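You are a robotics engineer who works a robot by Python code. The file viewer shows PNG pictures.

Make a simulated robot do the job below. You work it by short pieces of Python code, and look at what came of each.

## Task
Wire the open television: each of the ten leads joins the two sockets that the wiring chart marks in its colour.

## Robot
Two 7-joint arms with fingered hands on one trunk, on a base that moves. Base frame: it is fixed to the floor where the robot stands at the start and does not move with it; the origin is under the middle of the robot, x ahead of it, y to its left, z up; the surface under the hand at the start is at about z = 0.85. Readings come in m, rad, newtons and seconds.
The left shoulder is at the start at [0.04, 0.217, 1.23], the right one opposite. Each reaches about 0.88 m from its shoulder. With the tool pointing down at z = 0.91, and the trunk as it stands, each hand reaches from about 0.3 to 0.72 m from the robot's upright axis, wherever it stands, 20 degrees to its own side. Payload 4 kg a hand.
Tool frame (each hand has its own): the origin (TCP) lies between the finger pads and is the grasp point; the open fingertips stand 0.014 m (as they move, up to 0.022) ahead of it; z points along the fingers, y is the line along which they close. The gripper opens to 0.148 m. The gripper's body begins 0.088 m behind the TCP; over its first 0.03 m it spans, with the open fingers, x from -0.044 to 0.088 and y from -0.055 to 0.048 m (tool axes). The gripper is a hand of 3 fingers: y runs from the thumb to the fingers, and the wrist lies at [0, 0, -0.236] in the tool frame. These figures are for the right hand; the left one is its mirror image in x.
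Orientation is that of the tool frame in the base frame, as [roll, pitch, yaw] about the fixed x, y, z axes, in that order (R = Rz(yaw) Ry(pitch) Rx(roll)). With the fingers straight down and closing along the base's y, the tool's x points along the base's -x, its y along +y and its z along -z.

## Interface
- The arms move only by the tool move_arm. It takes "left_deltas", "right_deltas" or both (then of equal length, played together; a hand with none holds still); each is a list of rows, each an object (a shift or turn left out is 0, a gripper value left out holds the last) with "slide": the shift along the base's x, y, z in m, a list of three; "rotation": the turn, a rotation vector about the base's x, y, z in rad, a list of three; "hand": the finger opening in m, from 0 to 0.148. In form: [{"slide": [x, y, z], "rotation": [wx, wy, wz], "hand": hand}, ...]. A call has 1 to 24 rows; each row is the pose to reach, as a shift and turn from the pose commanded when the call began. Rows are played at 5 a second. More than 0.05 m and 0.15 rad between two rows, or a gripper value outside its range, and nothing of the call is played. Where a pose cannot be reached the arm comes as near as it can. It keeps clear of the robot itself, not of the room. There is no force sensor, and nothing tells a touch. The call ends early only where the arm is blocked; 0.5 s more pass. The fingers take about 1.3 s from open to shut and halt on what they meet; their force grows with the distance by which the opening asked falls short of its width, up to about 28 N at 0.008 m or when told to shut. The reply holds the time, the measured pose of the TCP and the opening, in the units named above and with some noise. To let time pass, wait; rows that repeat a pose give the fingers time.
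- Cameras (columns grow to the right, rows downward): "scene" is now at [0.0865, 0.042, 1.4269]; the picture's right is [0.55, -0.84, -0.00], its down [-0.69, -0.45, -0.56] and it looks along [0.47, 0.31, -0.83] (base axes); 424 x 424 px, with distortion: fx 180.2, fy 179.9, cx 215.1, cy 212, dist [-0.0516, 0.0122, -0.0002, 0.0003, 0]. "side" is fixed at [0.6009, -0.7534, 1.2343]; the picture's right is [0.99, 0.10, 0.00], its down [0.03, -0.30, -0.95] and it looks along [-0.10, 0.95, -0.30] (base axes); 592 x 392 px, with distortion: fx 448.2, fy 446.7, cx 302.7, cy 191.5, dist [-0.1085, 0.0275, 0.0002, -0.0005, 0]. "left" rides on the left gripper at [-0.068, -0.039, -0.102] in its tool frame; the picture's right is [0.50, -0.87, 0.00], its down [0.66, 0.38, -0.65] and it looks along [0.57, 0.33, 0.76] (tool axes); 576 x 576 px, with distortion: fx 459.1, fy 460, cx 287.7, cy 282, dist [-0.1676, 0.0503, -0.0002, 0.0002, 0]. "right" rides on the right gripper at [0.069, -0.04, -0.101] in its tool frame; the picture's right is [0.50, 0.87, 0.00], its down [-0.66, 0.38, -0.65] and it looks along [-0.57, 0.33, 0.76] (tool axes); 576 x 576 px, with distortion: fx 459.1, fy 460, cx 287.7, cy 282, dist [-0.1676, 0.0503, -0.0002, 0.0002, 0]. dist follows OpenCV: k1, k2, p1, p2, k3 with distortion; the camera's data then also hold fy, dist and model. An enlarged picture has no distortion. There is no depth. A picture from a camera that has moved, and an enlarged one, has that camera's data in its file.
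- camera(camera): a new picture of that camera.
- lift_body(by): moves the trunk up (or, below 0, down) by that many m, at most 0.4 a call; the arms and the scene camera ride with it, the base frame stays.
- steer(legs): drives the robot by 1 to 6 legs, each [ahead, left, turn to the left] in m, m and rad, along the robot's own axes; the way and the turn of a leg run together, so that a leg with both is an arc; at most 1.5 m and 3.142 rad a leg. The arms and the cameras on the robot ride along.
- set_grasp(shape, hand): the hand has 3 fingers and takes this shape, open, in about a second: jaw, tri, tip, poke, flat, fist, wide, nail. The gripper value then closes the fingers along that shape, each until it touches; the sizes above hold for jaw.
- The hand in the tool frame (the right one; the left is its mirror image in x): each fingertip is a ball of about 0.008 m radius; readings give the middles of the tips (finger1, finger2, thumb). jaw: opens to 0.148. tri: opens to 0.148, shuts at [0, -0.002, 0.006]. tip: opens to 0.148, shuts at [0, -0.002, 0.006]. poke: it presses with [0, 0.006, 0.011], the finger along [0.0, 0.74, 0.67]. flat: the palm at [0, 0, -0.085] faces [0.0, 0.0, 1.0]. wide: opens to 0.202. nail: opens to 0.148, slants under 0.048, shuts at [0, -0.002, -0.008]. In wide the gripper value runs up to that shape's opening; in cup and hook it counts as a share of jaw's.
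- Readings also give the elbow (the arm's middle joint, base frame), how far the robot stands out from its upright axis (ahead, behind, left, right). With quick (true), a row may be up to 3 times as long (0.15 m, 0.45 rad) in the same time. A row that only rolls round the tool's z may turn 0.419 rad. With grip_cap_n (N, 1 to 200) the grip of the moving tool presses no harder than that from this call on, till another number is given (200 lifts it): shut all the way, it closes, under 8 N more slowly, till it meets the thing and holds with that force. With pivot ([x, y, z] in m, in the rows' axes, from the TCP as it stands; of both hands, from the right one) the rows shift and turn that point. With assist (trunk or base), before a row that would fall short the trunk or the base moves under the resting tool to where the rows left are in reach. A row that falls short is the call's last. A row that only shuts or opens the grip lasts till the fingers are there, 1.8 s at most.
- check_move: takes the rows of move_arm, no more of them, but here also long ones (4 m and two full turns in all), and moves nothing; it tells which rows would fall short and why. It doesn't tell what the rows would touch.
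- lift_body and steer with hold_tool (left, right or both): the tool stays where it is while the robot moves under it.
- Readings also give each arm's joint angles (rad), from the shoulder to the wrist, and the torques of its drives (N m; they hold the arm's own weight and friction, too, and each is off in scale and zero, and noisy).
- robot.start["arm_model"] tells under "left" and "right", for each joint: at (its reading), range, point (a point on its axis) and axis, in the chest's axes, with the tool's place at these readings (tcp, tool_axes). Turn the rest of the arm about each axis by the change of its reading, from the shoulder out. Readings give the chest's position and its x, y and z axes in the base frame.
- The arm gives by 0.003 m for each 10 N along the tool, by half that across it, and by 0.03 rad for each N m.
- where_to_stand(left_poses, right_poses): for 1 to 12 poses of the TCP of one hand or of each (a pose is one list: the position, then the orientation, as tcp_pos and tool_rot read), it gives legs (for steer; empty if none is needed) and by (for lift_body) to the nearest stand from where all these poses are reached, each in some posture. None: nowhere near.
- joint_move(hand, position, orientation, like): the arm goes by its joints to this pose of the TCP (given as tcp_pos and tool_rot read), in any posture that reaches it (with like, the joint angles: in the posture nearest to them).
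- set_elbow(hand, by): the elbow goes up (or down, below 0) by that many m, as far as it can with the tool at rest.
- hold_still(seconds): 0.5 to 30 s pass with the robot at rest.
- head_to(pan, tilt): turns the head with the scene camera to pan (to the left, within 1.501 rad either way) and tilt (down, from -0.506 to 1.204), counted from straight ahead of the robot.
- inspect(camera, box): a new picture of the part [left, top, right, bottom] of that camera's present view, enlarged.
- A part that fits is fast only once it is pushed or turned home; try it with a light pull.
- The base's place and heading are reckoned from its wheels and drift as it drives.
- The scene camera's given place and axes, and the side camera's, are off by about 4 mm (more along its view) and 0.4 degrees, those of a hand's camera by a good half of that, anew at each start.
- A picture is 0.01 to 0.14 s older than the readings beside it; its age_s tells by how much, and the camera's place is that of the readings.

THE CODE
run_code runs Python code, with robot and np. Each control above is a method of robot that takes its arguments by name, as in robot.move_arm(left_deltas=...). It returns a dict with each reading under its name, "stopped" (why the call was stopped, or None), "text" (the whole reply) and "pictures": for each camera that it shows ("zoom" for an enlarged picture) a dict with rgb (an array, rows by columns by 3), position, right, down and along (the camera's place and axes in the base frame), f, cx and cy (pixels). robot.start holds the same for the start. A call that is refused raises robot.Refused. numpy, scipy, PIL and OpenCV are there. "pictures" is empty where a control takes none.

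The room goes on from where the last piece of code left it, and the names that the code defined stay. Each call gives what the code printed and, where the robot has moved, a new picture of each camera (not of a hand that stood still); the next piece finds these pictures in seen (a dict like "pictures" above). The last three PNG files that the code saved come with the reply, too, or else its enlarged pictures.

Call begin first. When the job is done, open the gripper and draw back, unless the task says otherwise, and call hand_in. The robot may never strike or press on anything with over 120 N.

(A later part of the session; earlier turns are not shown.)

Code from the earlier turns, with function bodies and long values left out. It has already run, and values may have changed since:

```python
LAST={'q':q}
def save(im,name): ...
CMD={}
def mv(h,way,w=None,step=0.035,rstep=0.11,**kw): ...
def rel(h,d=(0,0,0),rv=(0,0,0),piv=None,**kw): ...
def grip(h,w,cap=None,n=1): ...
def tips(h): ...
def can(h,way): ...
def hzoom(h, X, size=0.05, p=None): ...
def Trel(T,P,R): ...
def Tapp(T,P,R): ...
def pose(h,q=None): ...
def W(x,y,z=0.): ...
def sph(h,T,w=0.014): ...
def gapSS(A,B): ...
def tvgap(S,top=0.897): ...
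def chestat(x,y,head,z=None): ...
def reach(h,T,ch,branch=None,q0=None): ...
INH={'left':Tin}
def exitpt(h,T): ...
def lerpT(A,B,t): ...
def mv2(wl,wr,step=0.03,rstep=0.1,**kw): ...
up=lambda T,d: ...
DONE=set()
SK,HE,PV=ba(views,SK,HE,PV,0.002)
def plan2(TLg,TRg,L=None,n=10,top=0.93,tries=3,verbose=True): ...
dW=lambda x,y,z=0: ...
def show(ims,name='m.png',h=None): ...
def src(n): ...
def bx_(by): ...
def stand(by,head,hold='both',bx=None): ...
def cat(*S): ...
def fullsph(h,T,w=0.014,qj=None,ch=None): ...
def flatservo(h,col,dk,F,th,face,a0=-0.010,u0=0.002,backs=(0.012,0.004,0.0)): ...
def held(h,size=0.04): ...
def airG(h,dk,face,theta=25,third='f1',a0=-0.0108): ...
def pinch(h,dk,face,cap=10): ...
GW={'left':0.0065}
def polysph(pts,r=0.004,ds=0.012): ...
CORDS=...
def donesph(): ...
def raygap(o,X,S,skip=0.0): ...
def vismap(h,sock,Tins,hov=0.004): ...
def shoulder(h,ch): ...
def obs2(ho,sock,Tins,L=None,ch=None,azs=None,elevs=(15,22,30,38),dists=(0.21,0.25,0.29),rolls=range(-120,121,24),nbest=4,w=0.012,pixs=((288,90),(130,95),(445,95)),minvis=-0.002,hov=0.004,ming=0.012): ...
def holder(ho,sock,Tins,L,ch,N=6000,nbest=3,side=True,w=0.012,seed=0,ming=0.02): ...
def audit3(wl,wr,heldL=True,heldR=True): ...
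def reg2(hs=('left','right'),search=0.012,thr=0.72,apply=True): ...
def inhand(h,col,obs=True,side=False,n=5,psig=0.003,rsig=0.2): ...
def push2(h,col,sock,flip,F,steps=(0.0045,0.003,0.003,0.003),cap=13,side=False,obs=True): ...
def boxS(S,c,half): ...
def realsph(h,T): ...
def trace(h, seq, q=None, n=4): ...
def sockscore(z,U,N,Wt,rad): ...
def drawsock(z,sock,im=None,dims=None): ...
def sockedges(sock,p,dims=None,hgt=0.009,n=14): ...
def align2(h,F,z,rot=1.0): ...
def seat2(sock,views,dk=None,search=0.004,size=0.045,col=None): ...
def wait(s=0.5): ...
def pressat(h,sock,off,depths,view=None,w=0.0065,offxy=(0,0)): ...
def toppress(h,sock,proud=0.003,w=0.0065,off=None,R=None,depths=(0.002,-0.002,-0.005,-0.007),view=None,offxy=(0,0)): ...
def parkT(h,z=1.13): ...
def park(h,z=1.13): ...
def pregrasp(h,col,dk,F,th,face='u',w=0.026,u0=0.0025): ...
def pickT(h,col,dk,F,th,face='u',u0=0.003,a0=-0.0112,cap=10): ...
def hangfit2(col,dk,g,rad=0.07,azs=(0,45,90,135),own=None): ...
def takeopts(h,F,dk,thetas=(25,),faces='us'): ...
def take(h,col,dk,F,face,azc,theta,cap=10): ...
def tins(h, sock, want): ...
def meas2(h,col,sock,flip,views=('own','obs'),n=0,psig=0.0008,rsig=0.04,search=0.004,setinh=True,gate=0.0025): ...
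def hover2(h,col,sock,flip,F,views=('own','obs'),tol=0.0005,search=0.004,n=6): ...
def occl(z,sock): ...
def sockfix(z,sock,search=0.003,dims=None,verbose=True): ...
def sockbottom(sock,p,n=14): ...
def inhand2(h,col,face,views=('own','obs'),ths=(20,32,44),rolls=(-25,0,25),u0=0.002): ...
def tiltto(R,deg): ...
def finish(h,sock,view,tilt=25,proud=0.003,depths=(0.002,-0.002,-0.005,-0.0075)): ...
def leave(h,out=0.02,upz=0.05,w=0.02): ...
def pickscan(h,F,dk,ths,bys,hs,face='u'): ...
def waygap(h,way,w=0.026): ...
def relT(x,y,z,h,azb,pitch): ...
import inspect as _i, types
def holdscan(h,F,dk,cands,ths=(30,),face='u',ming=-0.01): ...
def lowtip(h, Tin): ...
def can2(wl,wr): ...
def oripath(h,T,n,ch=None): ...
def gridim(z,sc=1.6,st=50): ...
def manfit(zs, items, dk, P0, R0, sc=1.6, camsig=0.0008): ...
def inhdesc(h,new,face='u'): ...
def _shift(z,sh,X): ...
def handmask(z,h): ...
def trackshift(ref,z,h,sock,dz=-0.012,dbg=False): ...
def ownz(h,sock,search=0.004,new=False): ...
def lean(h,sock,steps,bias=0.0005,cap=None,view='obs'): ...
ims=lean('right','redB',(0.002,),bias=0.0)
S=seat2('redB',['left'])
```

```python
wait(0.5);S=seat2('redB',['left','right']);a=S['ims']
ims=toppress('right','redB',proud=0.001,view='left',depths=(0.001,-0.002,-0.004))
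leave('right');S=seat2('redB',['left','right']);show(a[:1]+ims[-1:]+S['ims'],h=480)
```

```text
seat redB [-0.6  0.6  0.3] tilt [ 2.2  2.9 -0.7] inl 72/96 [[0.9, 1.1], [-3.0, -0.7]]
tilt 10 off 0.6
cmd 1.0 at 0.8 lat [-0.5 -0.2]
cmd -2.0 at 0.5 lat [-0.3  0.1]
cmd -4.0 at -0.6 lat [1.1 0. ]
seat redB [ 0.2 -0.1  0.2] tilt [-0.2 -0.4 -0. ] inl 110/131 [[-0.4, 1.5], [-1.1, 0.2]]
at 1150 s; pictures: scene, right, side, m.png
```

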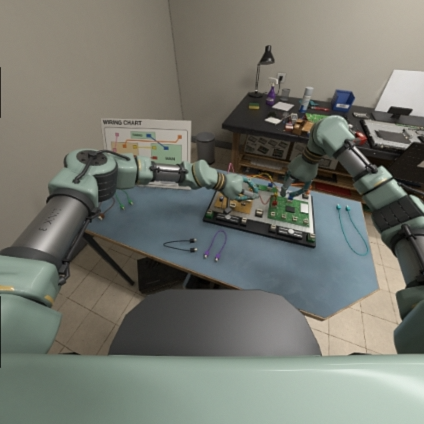

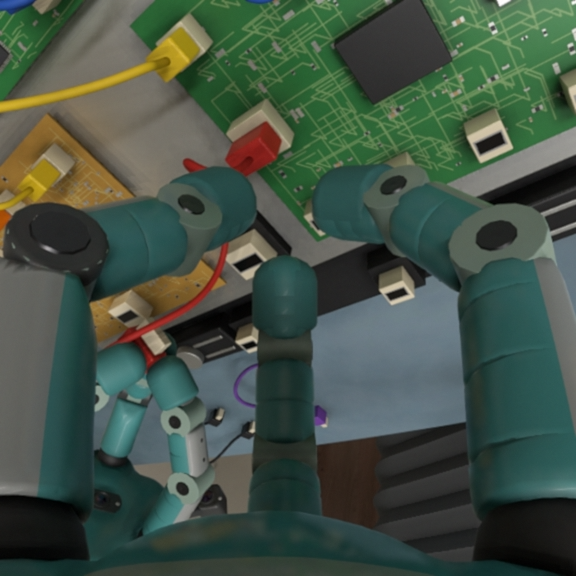

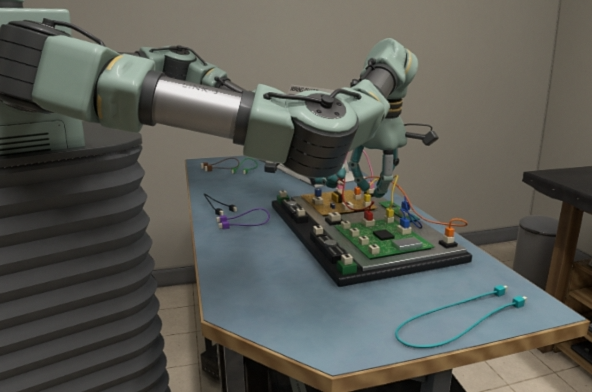

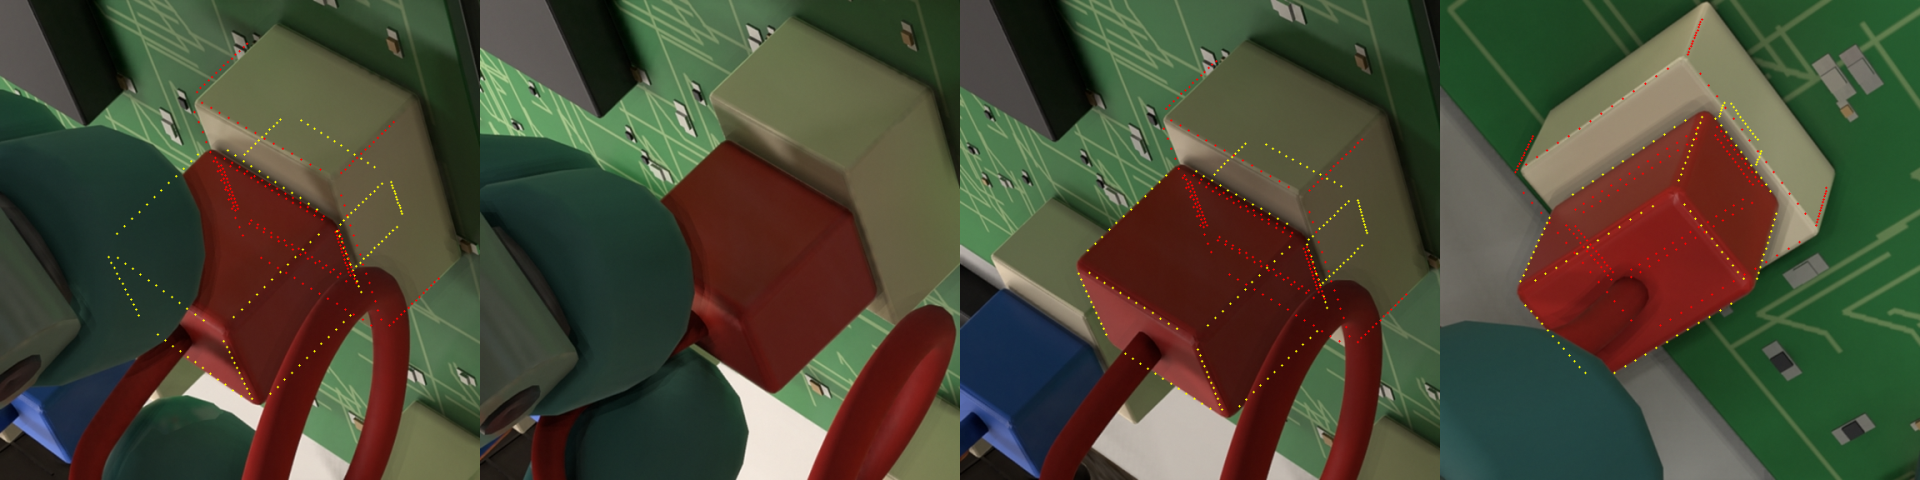

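```python
T=(CMD['right'][0]+dW(-0.08,-0.06,0.08),CMD['right'][1]);print(can('right',[T]))
if can('right',[T])[0]:mv('right',[T])
TiL,flL=tins('left','redA',90)
for by,hd in((-0.1,-15),(-0.1,-8)):
    ch=chestat(bx_(by),by,hd);print(by,hd,reach('left',TiL,ch));O=obs2('right','redA',TiL,ch=ch,azs=(195,210,225,240),elevs=(15,20,25),nbest=4)
trace('left',[(CMD['left'],-0.1,-12),(up(TiL,0.04),-0.1,-12)]);trace('right',[(CMD['right'],-0.1,-12)])
```

```text
(True, 'every row is in reach')
right at [0.6121 0.0171 1.0593] err mm [ 1.2  1.4 -3.4] deg [-0.2  0.1 -0. ] w 0.0203
left redA flip 1 z [-0.01 -0.33 -0.94] cords {'yellow': 0.003, 'pink': 0.006} plugs 0.014
-0.1 -15 (np.float64(0.5153300553504483), array([ 1.6311,  0.613 , -2.0503,  1.1597, -1.3414,  1.1561, -0.346 ]))
766 candidates
sc -0.81 az 240 el 20 D 0.21 roll 48 vis 12.1 gap 0.057 cord 0.046 need 0.000 (288, 90) [ 0.636 -0.128  0.956] [ 1.2 -0.  -1.   0.7  2.2 -1.3 -1. ]
sc -0.80 az 240 el 20 D 0.21 roll 24 vis 12.1 gap 0.048 cord 0.061 need 0.000 (288, 90) [ 0.624 -0.117  0.967] [ 1.1  0.  -0.9  1.   1.9 -1.3 -1. ]
sc -0.79 az 240 el 20 D 0.21 roll 0 vis 12.1 gap 0.037 cord 0.076 need 0.000 (288, 90) [ 0.609 -0.106  0.97 ] [ 1.   0.1 -0.9  1.3  1.5 -1.3 -1.2]
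sc -0.78 az 240 el 20 D 0.21 roll -48 vis 12.1 gap 0.030 cord 0.105 need 0.000 (288, 90) [ 0.577 -0.094  0.956] [ 0.7  0.  -0.8  1.6  1.  -1.3 -1.8]
-0.1 -8 (np.float64(0.5426527209285643), array([ 1.5938,  0.408 , -2.023 ,  0.9709, -1.3092,  1.232 , -0.4654]))
777 candidates
sc -0.82 az 240 el 20 D 0.21 roll 48 vis 12.1 gap 0.057 cord 0.046 need 0.000 (288, 90) [ 0.636 -0.128  0.956] [ 1.1  0.2 -1.   0.9  2.2 -1.2 -0.9]
sc -0.81 az 240 el 20 D 0.21 roll 24 vis 12.1 gap 0.048 cord 0.061 need 0.000 (288, 90) [ 0.624 -0.117  0.967] [ 1.1  0.2 -0.9  1.2  1.8 -1.2 -0.9]
sc -0.80 az 240 el 20 D 0.21 roll 0 vis 12.1 gap 0.037 cord 0.076 need 0.000 (288, 90) [ 0.609 -0.106  0.97 ] [ 1.   0.2 -0.9  1.4  1.5 -1.3 -1.1]
sc -0.80 az 240 el 20 D 0.21 roll -48 vis 12.1 gap 0.030 cord 0.105 need 0.000 (288, 90) [ 0.577 -0.094  0.956] [ 0.7  0.2 -0.7  1.7  1.  -1.3 -1.7]
   True [ 1.61  0.54 -2.1   1.58 -0.46  0.09  1.9 ]
   True [ 1.71  0.88 -2.25  1.82 -0.43 -0.09  1.95]
   True [ 1.5   0.76 -1.79  1.25 -1.02  1.03  0.62]
   True [ 1.65  0.56 -1.95  1.12 -1.42  1.3  -0.38]
   True [ 1.41  0.53 -1.05  1.46  2.34 -2.33 -1.77]
   True [ 1.44  0.13 -1.02  1.12  2.22 -2.36 -1.97]
at 1152 s; pictures: scene, right, side
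```

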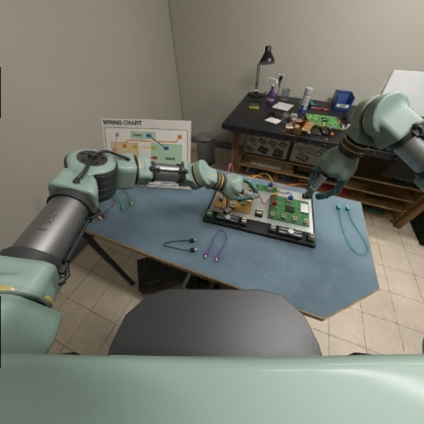

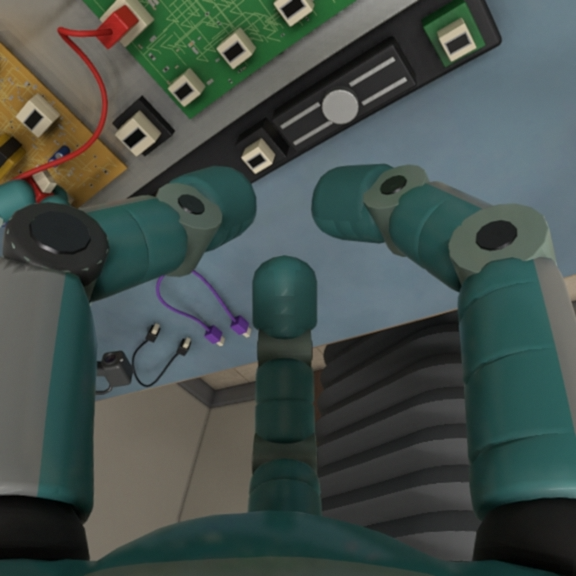

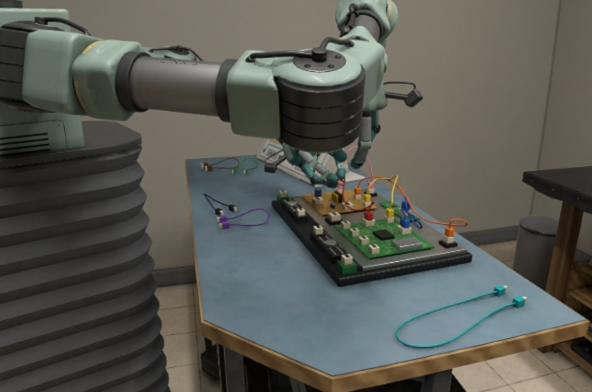

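```python
T1=(W(0.575,-0.05,0.985),TiL[1])
way=[lerpT(up(CMD['left'],0.012),T1,t) for t in (0.05,0.25,0.5,0.75,1)]
print(can('left',way),[round(np.linalg.norm(exitpt('left',T)-SK['redB']-[0,0,0.03]),3) for T in way],[round(tvgap(sph('left',T),0.9),3) for T in way],[round(gapSS(fullsph('left',T),cat(*CORDS.values())),3) for T in way])
waygap('left',way,0.012);trace('left',[(T1,-0.1,17),(T1,-0.1,-12),(up(TiL,0.04),-0.1,-12)]);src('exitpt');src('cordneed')
```

```text
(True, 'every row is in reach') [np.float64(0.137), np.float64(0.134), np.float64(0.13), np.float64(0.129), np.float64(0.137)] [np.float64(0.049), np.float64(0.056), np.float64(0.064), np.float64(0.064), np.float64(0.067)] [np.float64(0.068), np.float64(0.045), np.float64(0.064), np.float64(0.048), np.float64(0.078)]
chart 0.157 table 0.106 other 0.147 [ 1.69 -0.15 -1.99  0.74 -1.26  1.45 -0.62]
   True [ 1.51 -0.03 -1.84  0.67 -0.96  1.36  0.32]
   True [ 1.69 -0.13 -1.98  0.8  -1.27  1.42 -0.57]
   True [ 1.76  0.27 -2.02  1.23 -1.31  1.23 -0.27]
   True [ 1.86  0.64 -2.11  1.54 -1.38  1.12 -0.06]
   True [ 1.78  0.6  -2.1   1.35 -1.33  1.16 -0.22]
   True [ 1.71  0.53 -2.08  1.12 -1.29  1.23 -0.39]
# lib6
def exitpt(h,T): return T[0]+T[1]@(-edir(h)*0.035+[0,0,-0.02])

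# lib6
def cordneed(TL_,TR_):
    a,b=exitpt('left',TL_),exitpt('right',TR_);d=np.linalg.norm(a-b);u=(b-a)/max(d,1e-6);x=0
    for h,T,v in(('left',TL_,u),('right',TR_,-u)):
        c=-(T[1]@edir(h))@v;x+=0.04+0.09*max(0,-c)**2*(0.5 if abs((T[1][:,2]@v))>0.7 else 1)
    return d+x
at 1152 s; pictures: scene, side
```

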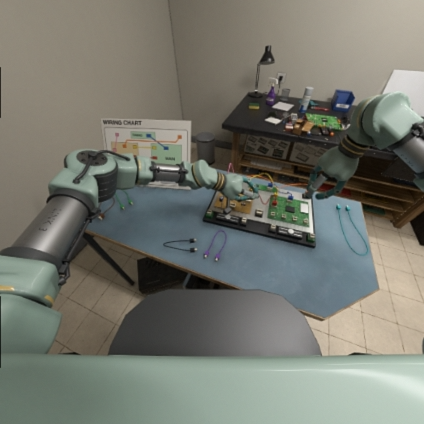

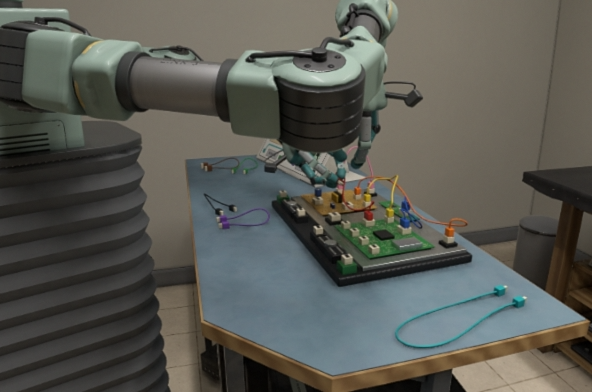

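```python
mv('left',way,step=0.015,rstep=0.07);wait(0.5)
stand(-0.1,-12,hold='both');reg2()
TiL,flL=tins('left','redA',90)
O=obs2('right','redA',TiL,azs=(210,225,235),elevs=(16,20),dists=(0.21,0.24),nbest=5)
```

```text
left at [0.541  0.1957 0.9858] err mm [-2.3  1.2  0.8] deg [-0.1  0.  -0.2] w 0.0081
base [-0.0121 -0.1021  0.    ] -11.4 None {'left': array([-5.4,  6.9, -0.2]), 'right': array([-2.8,  9.6,  0.8])}
reg2 ['l:blackA', 'l:tealA', 'l:purpleA', 'l:greenA', 'l:brownB', 'r:blackB', 'r:purpleB', 'r:purpleA', 'r:greenA', 'r:brownB', 'r:brownA', 'r:redA'] shift [-1.1 -0.8] yaw -0.33 res 0.6
left redA flip 1 z [-0.01 -0.33 -0.94] cords {'yellow': 0.003, 'pink': 0.006} plugs 0.014
210 candidates
sc -0.89 az 235 el 20 D 0.21 roll 48 vis 11.9 gap 0.055 cord 0.053 need 0.000 (288, 90) [ 0.629 -0.127  0.956] [ 1.1  0.2 -1.   1.   2.  -1.2 -0.8]
sc -0.86 az 235 el 20 D 0.21 roll 24 vis 11.9 gap 0.046 cord 0.070 need 0.000 (288, 90) [ 0.618 -0.115  0.967] [ 1.   0.2 -0.9  1.2  1.7 -1.2 -0.8]
sc -0.82 az 235 el 20 D 0.21 roll 0 vis 11.9 gap 0.034 cord 0.083 need 0.000 (288, 90) [ 0.604 -0.103  0.97 ] [ 0.9  0.1 -0.8  1.4  1.4 -1.3 -1. ]
sc -0.79 az 225 el 20 D 0.21 roll 48 vis 11.3 gap 0.051 cord 0.067 need 0.000 (288, 90) [ 0.615 -0.123  0.956] [ 1.   0.2 -1.   1.3  1.7 -1.  -0.4]
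sc -0.76 az 225 el 20 D 0.21 roll 24 vis 11.3 gap 0.039 cord 0.084 need 0.000 (288, 90) [ 0.607 -0.11   0.967] [ 1.   0.2 -0.9  1.4  1.4 -1.2 -0.5]
at 1167 s; pictures: scene, right, left, side
```

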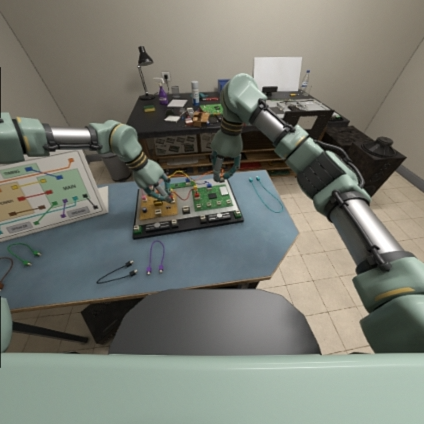

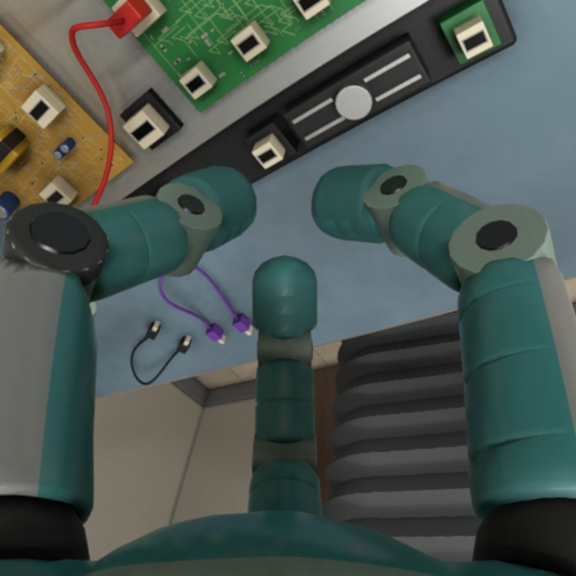

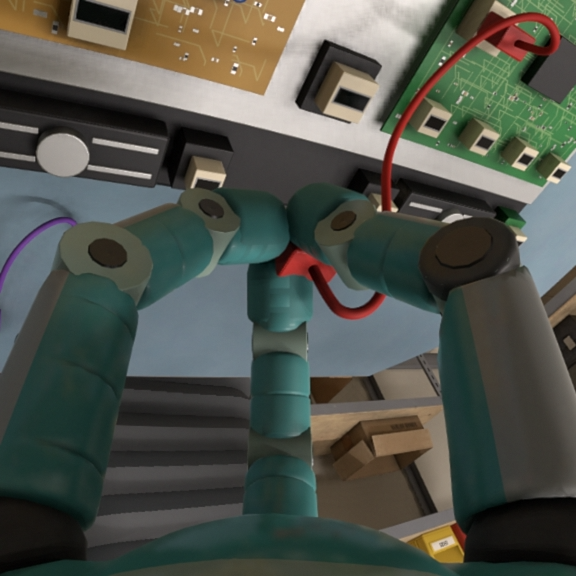

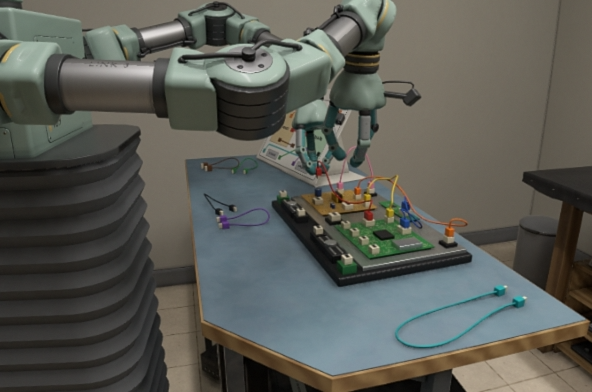

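```python
CORDS['red']=polysph([(.644,-.153,.915),(.644,-.15,.95),(.635,-.12,.965),(.62,-.10,.94),(.635,-.08,.965),(.643,-.055,.95)],r=0.02)
O=obs2('right','redA',TiL,azs=(200,210,220,230),elevs=(16,20),dists=(0.24,0.27),nbest=5)
W2=plan2(up(TiL,0.045),up(O[0],0.02))
if W2:audit3(*W2,heldR=False)
```

```text
354 candidates
sc -0.53 az 210 el 20 D 0.24 roll -24 vis 10.2 gap 0.037 cord 0.043 need 0.000 (288, 90) [ 0.549 -0.08   0.977] [ 0.8  0.  -0.9  1.9  0.7 -1.7 -0.4]
sc -0.52 az 210 el 20 D 0.24 roll 0 vis 10.2 gap 0.040 cord 0.035 need 0.000 (288, 90) [ 0.559 -0.095  0.981] [ 0.8  0.1 -0.9  1.8  0.9 -1.6 -0.1]
sc -0.49 az 210 el 20 D 0.24 roll 24 vis 10.2 gap 0.054 cord 0.028 need 0.000 (288, 90) [ 0.567 -0.112  0.977] [ 0.8  0.2 -0.9  1.8  1.  -1.4  0.1]
sc -0.48 az 200 el 20 D 0.24 roll 0 vis 9.4 gap 0.035 cord 0.044 need 0.000 (288, 90) [ 0.552 -0.08   0.981] [ 0.8 -0.  -0.9  1.9  0.8 -1.8  0.1]
sc -0.47 az 210 el 20 D 0.24 roll -72 vis 10.2 gap 0.053 cord 0.060 need 0.000 (288, 90) [ 0.528 -0.063  0.951] [ 0.6 -0.  -1.1  1.9  0.2 -1.6 -1.2]
plan2 cost 0.03 hh 0.044 cord 0.212 tv 0.018 True
full gap 0.036 (start 0.113) min|j6| 1.09 cords -0.023 chart 0.191 [ 1.7  0.5 -2.1  1.1 -1.2  1.2 -0.4] [ 0.8 -0.  -0.9  1.9  0.8 -1.8 -0.4]
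at 1167 s; pictures: scene, side
```

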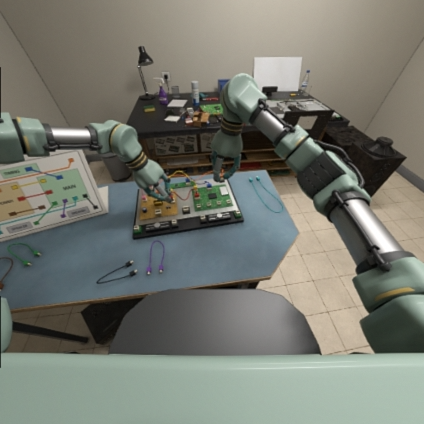

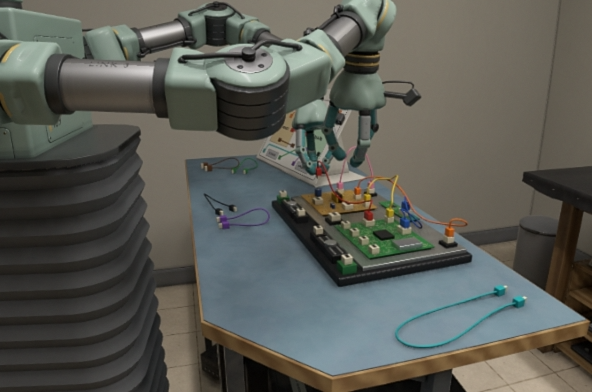

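```python
mv('left',[up(TiL,0.065),up(TiL,0.04)],step=0.015);grip('right',0.012)
W2=plan2(CMD['left'],O[1])
if W2 and audit3(*W2,heldR=False)>0.015:
    mv2(*W2);wait(0.6)
    C=Tapp(pose('left'),*INH['left']);C=C[0]-0.005*C[1][:,0]
    za=hzoom('left',C,0.046);zb=hzoom('right',C,0.04)
    save(gridim(za),'a.png');save(gridim(zb),'b.png');print(tips('left')*1000,LAST['q']['left_width'])
```

```text
left at [0.6056 0.2342 0.9518] err mm [ 3.2 -2.1  1.6] deg [ 0.1 -0.  -0.1] w 0.0067
plan2 cost 0.10 hh 0.042 cord 0.270 tv 0.016 True
full gap 0.039 (start 0.180) min|j6| 1.22 cords -0.026 chart 0.175 [ 1.7  0.5 -2.1  1.1 -1.2  1.2 -0.4] [ 0.9  0.2 -1.   1.8  0.9 -1.5 -0. ]
left at [0.6041 0.2344 0.9515] err mm [ 1.  -1.4  1. ] deg [ 0.1 -0.  -0.1] w 0.0051
right at [0.55   0.145  0.9797] err mm [ 2.  -1.9 -0.9] deg [-0.2 -0.  -0.2] w 0.0116
[[ -7.7   4.    5.4]
 [ 11.6   7.8   6. ]
 [  0.2 -10.9   5.8]] 0.0051
at 1180 s; pictures: scene, right, left, side, a.png, b.png
```

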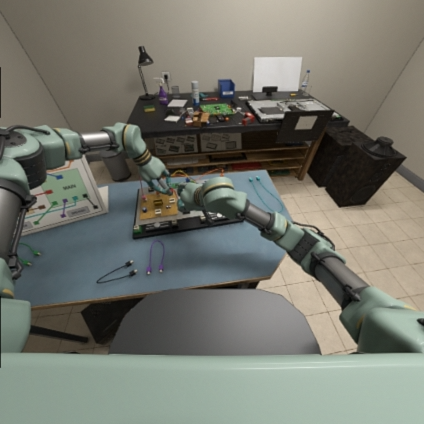

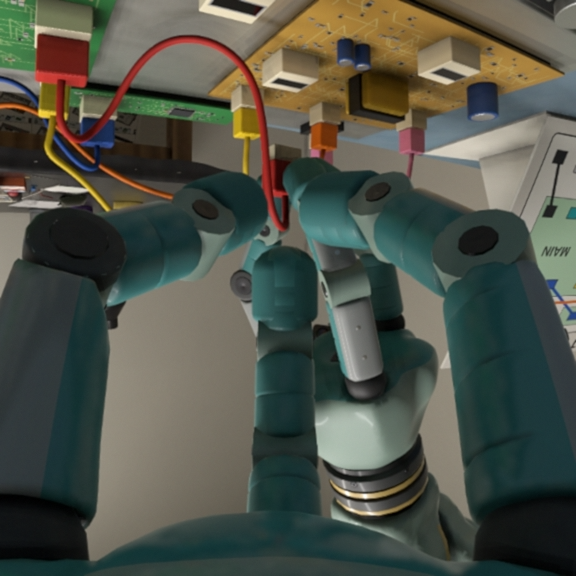

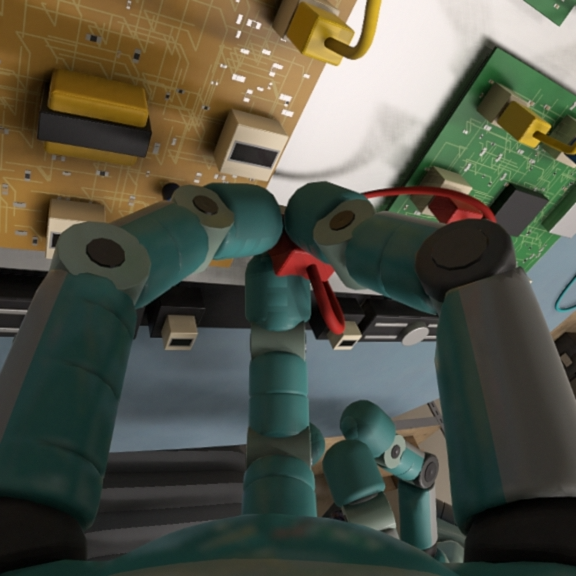

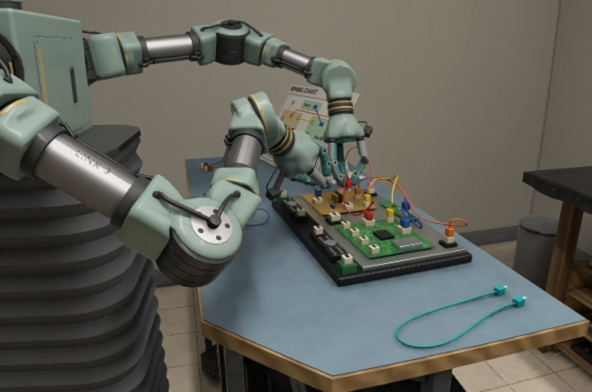

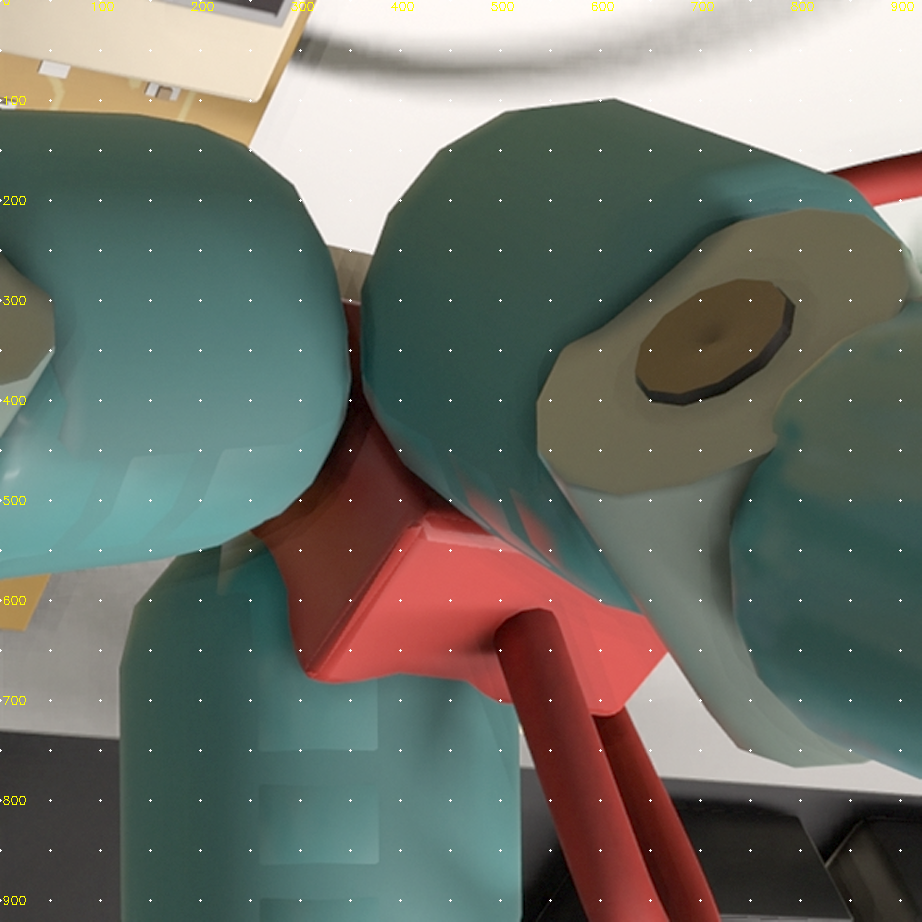

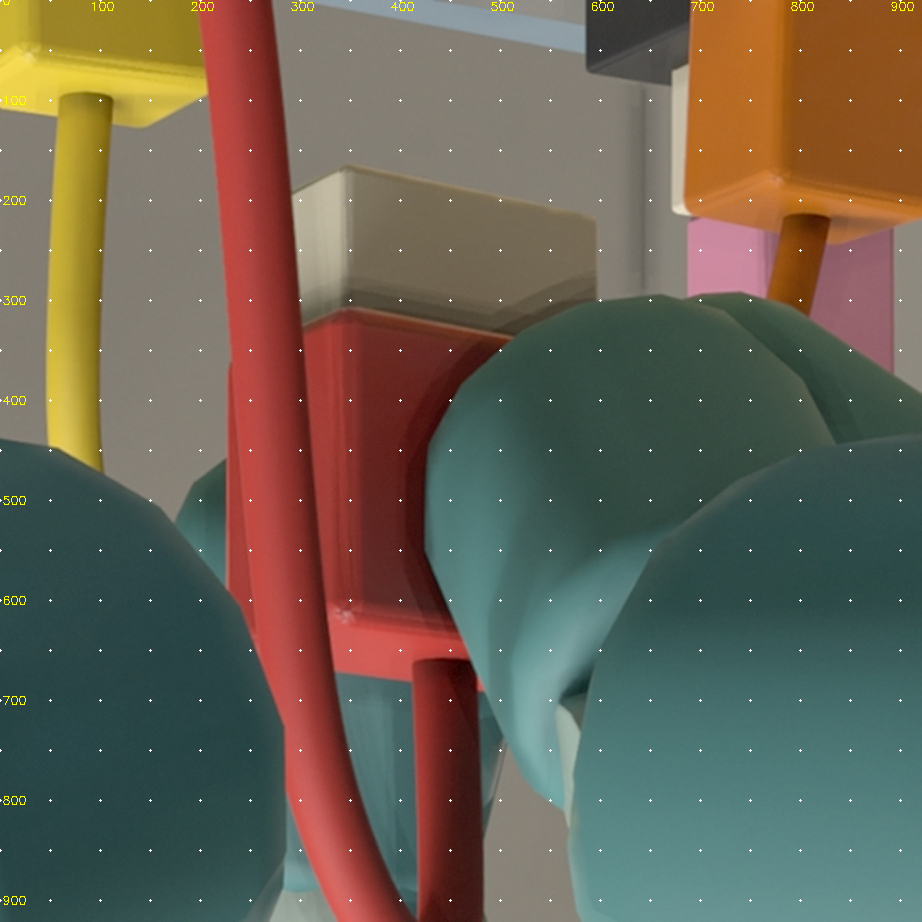

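```python
GW['left']=0.0015;grip('left',GW['left'],cap=7);wait(1.2);print(tips('left').ravel()*1000,LAST['q']['left_width'])
mv('left',[up(TiL,0.03)],step=0.01);wait(0.6)
C=Tapp(pose('left'),*INH['left']);C=C[0]-0.005*C[1][:,0]
za=hzoom('left',C,0.046);zb=hzoom('right',C,0.04)
save(gridim(za),'a.png');save(gridim(zb),'b.png');print(tips('left').ravel()*1000,LAST['q']['left_width'])
```

```text
[-6.4  2.7  4.1  8.9  8.   5.6  0.2 -9.8  5.8] 0.0057
left at [0.603  0.2355 0.9387] err mm [ 0.5 -0.7 -1.5] deg [ 0.1 -0.  -0.1] w 0.0057
[-5.7  3.6  5.3 10.2  7.5  6.5  0.2 -9.8  5.8] 0.0046
at 1183 s; pictures: scene, left, side, a.png, b.png
```

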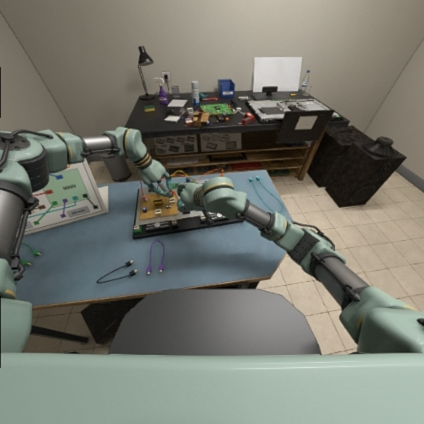

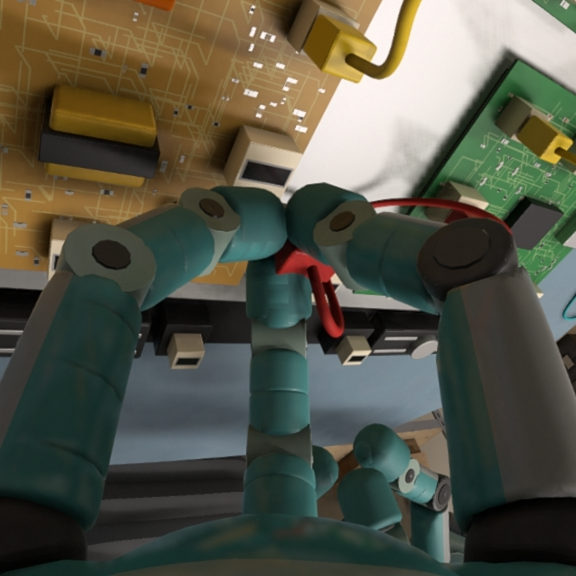

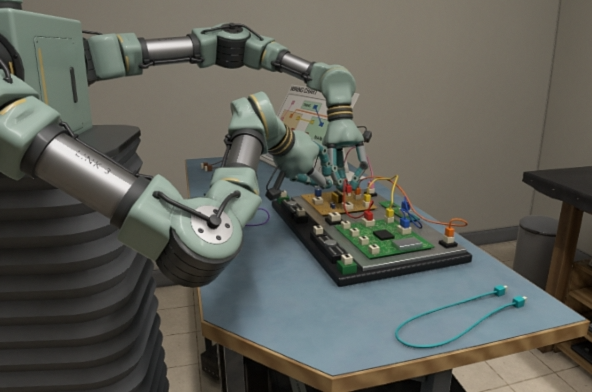

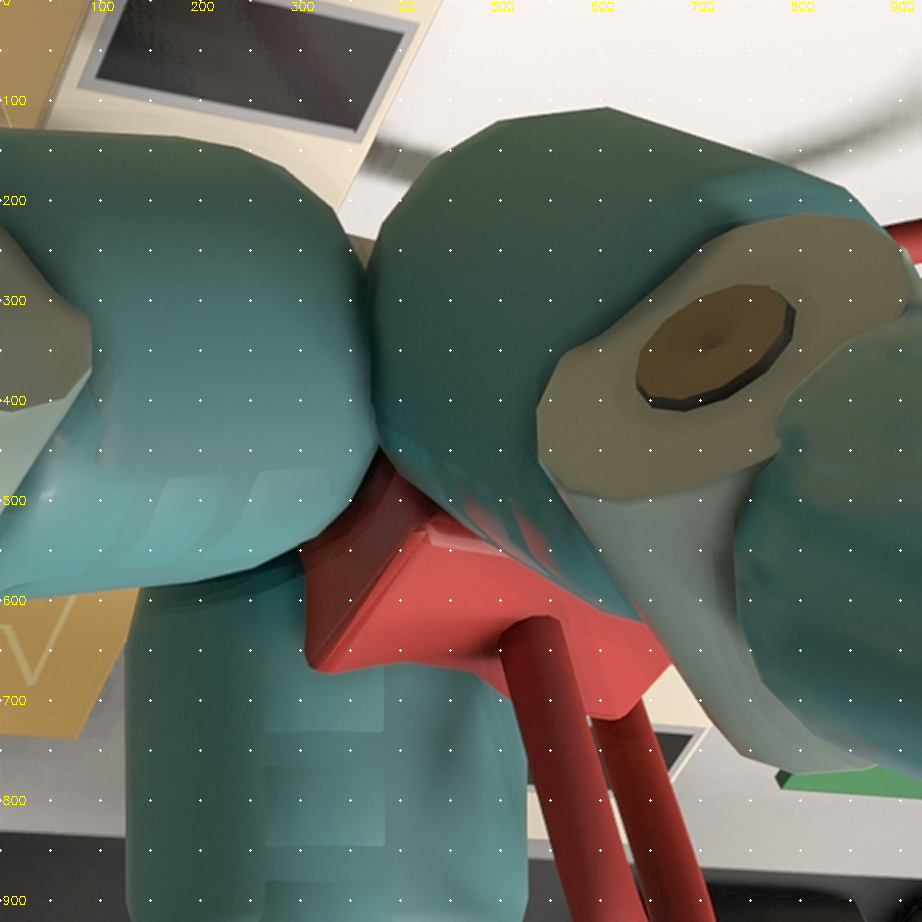

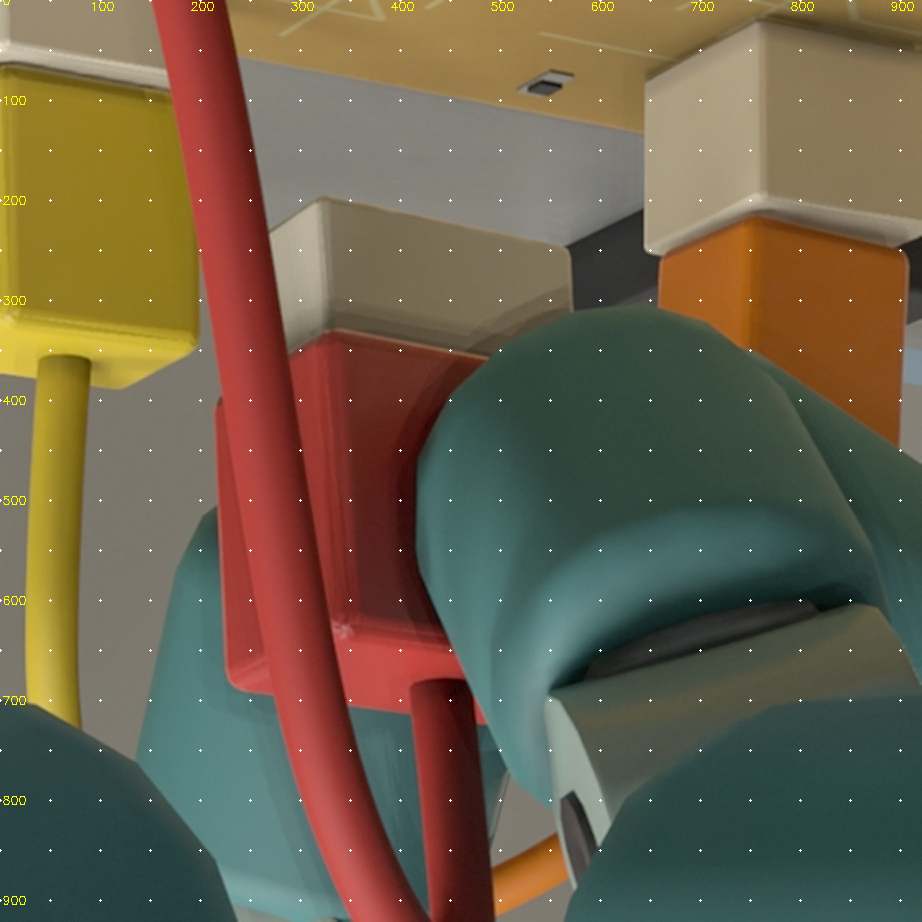

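```python
P0,R0=Tapp(za['tool'],*INH['left'])
Fm=manfit([za,zb],[[('b-++',(428,520)),('b-+-',(313,672)),('b---',(622,718)),('b--*',(672,663)),('t+*+',(350,235)),('t+*+',(372,240))],
 [('t+--',(325,197)),('t++-',(570,247)),('t+-*',(272,231)),('b+--',(330,331)),('b---',(343,630)),('b+-+',(217,402)),('b--+',(230,686)),('b+*-',(485,356)),('b-*+',(350,706)),('b-*+',(405,714))]],'l',P0,R0)
new=Trel(za['tool'],Fm['P']+Fm['offp'][0],Fm['R']);inhdesc('left',new);print(lowtip('left',new))
INH['left']=new;TiL,flL=tins('left','redA',90)
T=up(TiL,0.019)
if can('left',[T,up(TiL,-0.004)])[0]:
    mv('left',[T],step=0.008,rstep=0.05);wait(0.6)
    F=meas2('left','red','redA',flL,new=True,gate=0.004,psig=0.001);show(Fm['ims'][1:]+F['ims'],h=640)
```

```text
res mm [[0.0, 0.1], [0.0, 0.1], [-0.0, -0.0], [0.1], [-0.1], [-0.1], [-0.2, -0.1], [0.1, 0.0], [-0.1], [0.0, -0.0], [0.1, 0.2], [0.0, -0.2], [-0.0, 0.2], [-0.2], [0.1], [0.1]] off [[-0.3, -0.6, -0.4], [1.3, 1.8, -0.6]]
vs nominal30: dP(a,u,s) [-0.1  1.4 -2.8] dR [ -2.7  -3.3 -10.4] theta 20
[[ -6.7  16.3   3. ]
 [-10.2   5.2  -8.6]
 [ -9.6   4.6  11.4]]
left redA flip 1 z [-0.07 -0.33 -0.94] cords {'yellow': -0.001, 'pink': -0.003, 'red': 0.001} plugs 0.011
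left at [0.6037 0.2371 0.9302] err mm [ 1.3 -0.6  0.6] deg [-0.3 -0.1 -0. ] w 0.0046
tip-slot [ 0.3 -1.5 11.9] rot [-0.1  0.7 -0.1] inl 75/92 cam [[0.3, -0.1], [-0.2, -1.2]] vs hand [1.2 1.  1. ] [ 0.1  0.6 -0.1]
at 1185 s; pictures: scene, left, side, m.png
```

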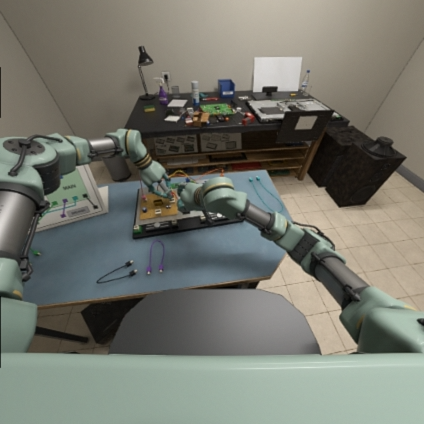

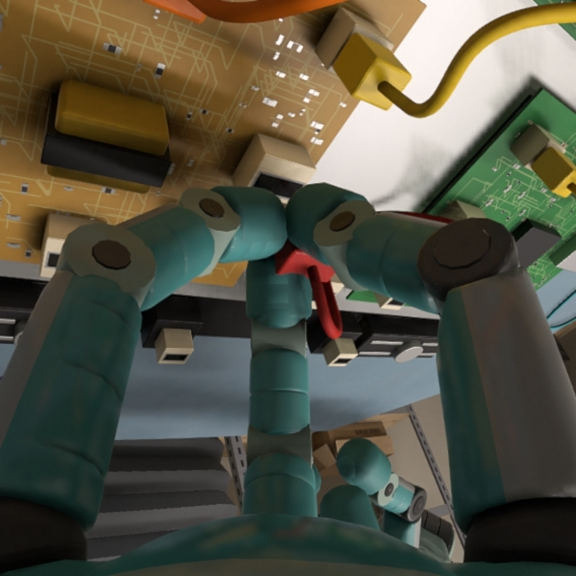

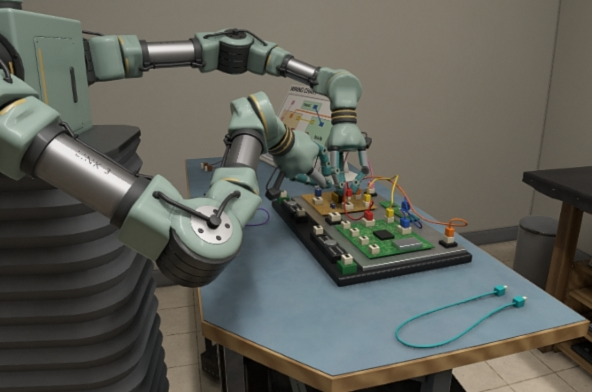

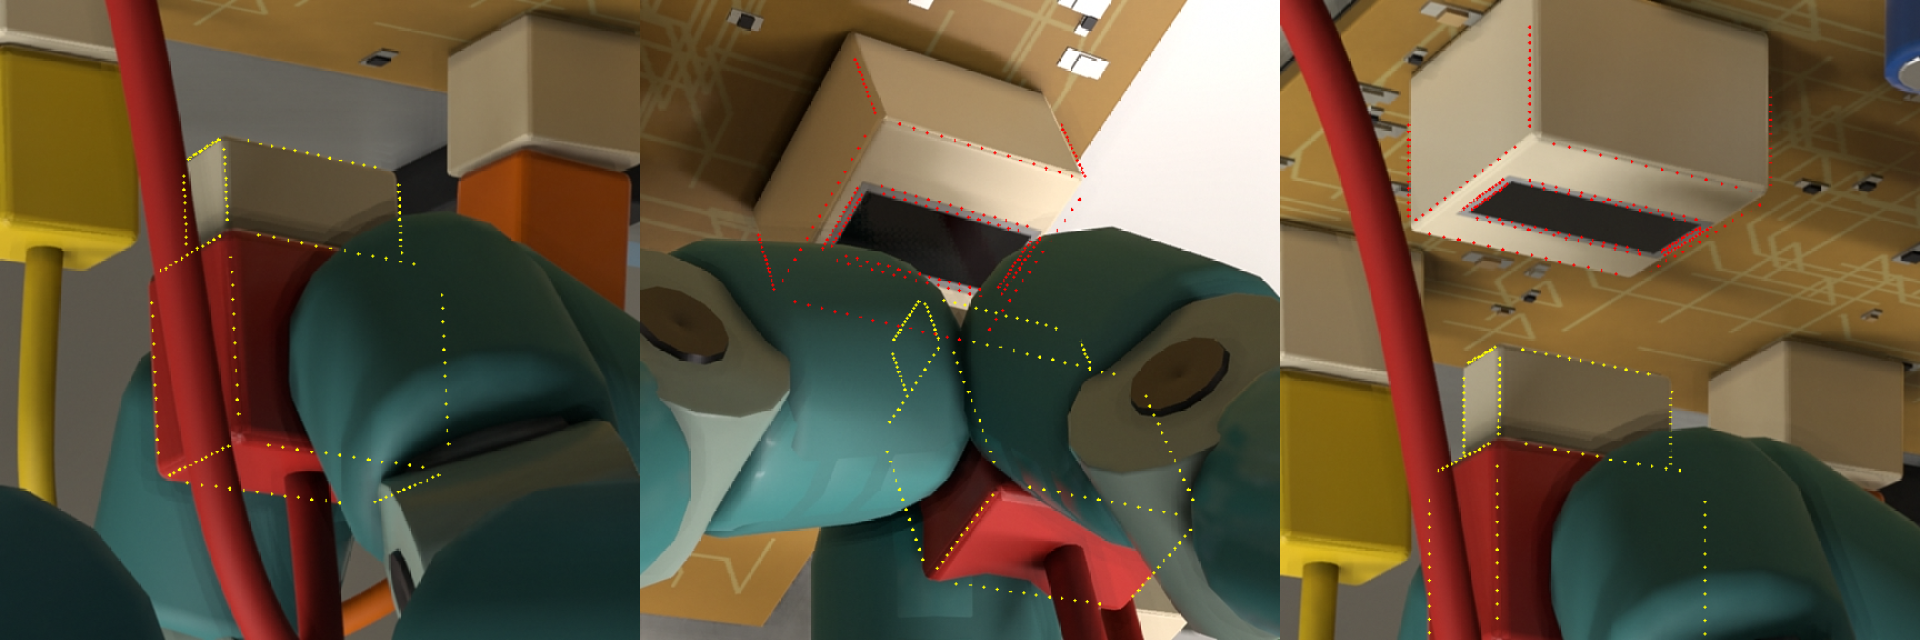

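```python
VW=('own','obs','side')
align2('left',F,0.005,rot=1.0);F=meas2('left','red','redA',flL,VW)
F=hover2('left','red','redA',flL,F,VW);print(F['ok']);show(F['ims'],h=560)
```

```text
track n 69 [-0.5  1.2] edge fix [0.  0.1] sc 10/21 tip-slot [-0.3 -1.7  5.7] rot [ 0.1  3.5 -5.5] inl 105/211 cam [[-0.5, 1.2], [-0.2, -1.2], [-0.4, 0.4]] vs hand [0.5 0.2 1. ] [-0.1  3.3 -5.4]
   track n 55 [1.2 0.4] edge fix [0.9 0.2] sc 8/21 tip-slot [-0.2  0.7  4.9] rot [ 0.6  0.9 -2.4] inl 84/197 cam [[1.2, 0.4], [-0.1, -1.3], [-0.4, 0.4]] vs hand [-0.8 -0.6 -1.5] [ 0.7  0.9 -2.5]
   track n 19 [ 1.1 -0.1] edge fix [0.9 0.1] sc 3/21 tip-slot [-0.2 -0.2  1.2] rot [-0.8 -0.1  6. ] inl 155/210 cam [[1.1, -0.1], [-0.3, -1.2], [-0.8, 0.4]] vs hand [-0.5  0.  -0.3] [-0.7 -0.1  6.1]
   track n 58 [-0.1  0.7] edge fix [0.7 0.2] sc 4/21 tip-slot [-0.3 -0.6  1.5] rot [ 0.  -0.1  3. ] inl 141/205 cam [[-0.1, 0.7], [-0.2, -1.2], [-0.8, 0.4]] vs hand [-0.2  0.2  0.4] [0.1 0.  2.9]
   track n 58 [0.7 0. ] edge fix [ 0.7 -0.1] sc 5/21 tip-slot [0.  0.4 2.4] rot [-0.6 -1.  -1.4] inl 140/214 cam [[0.7, 0.0], [-0.3, -1.2], [-0.8, 0.4]] vs hand [0.5 0.4 0.7] [-0.5 -1.  -1.5]
True
at 1191 s; pictures: scene, left, side, m.png
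```

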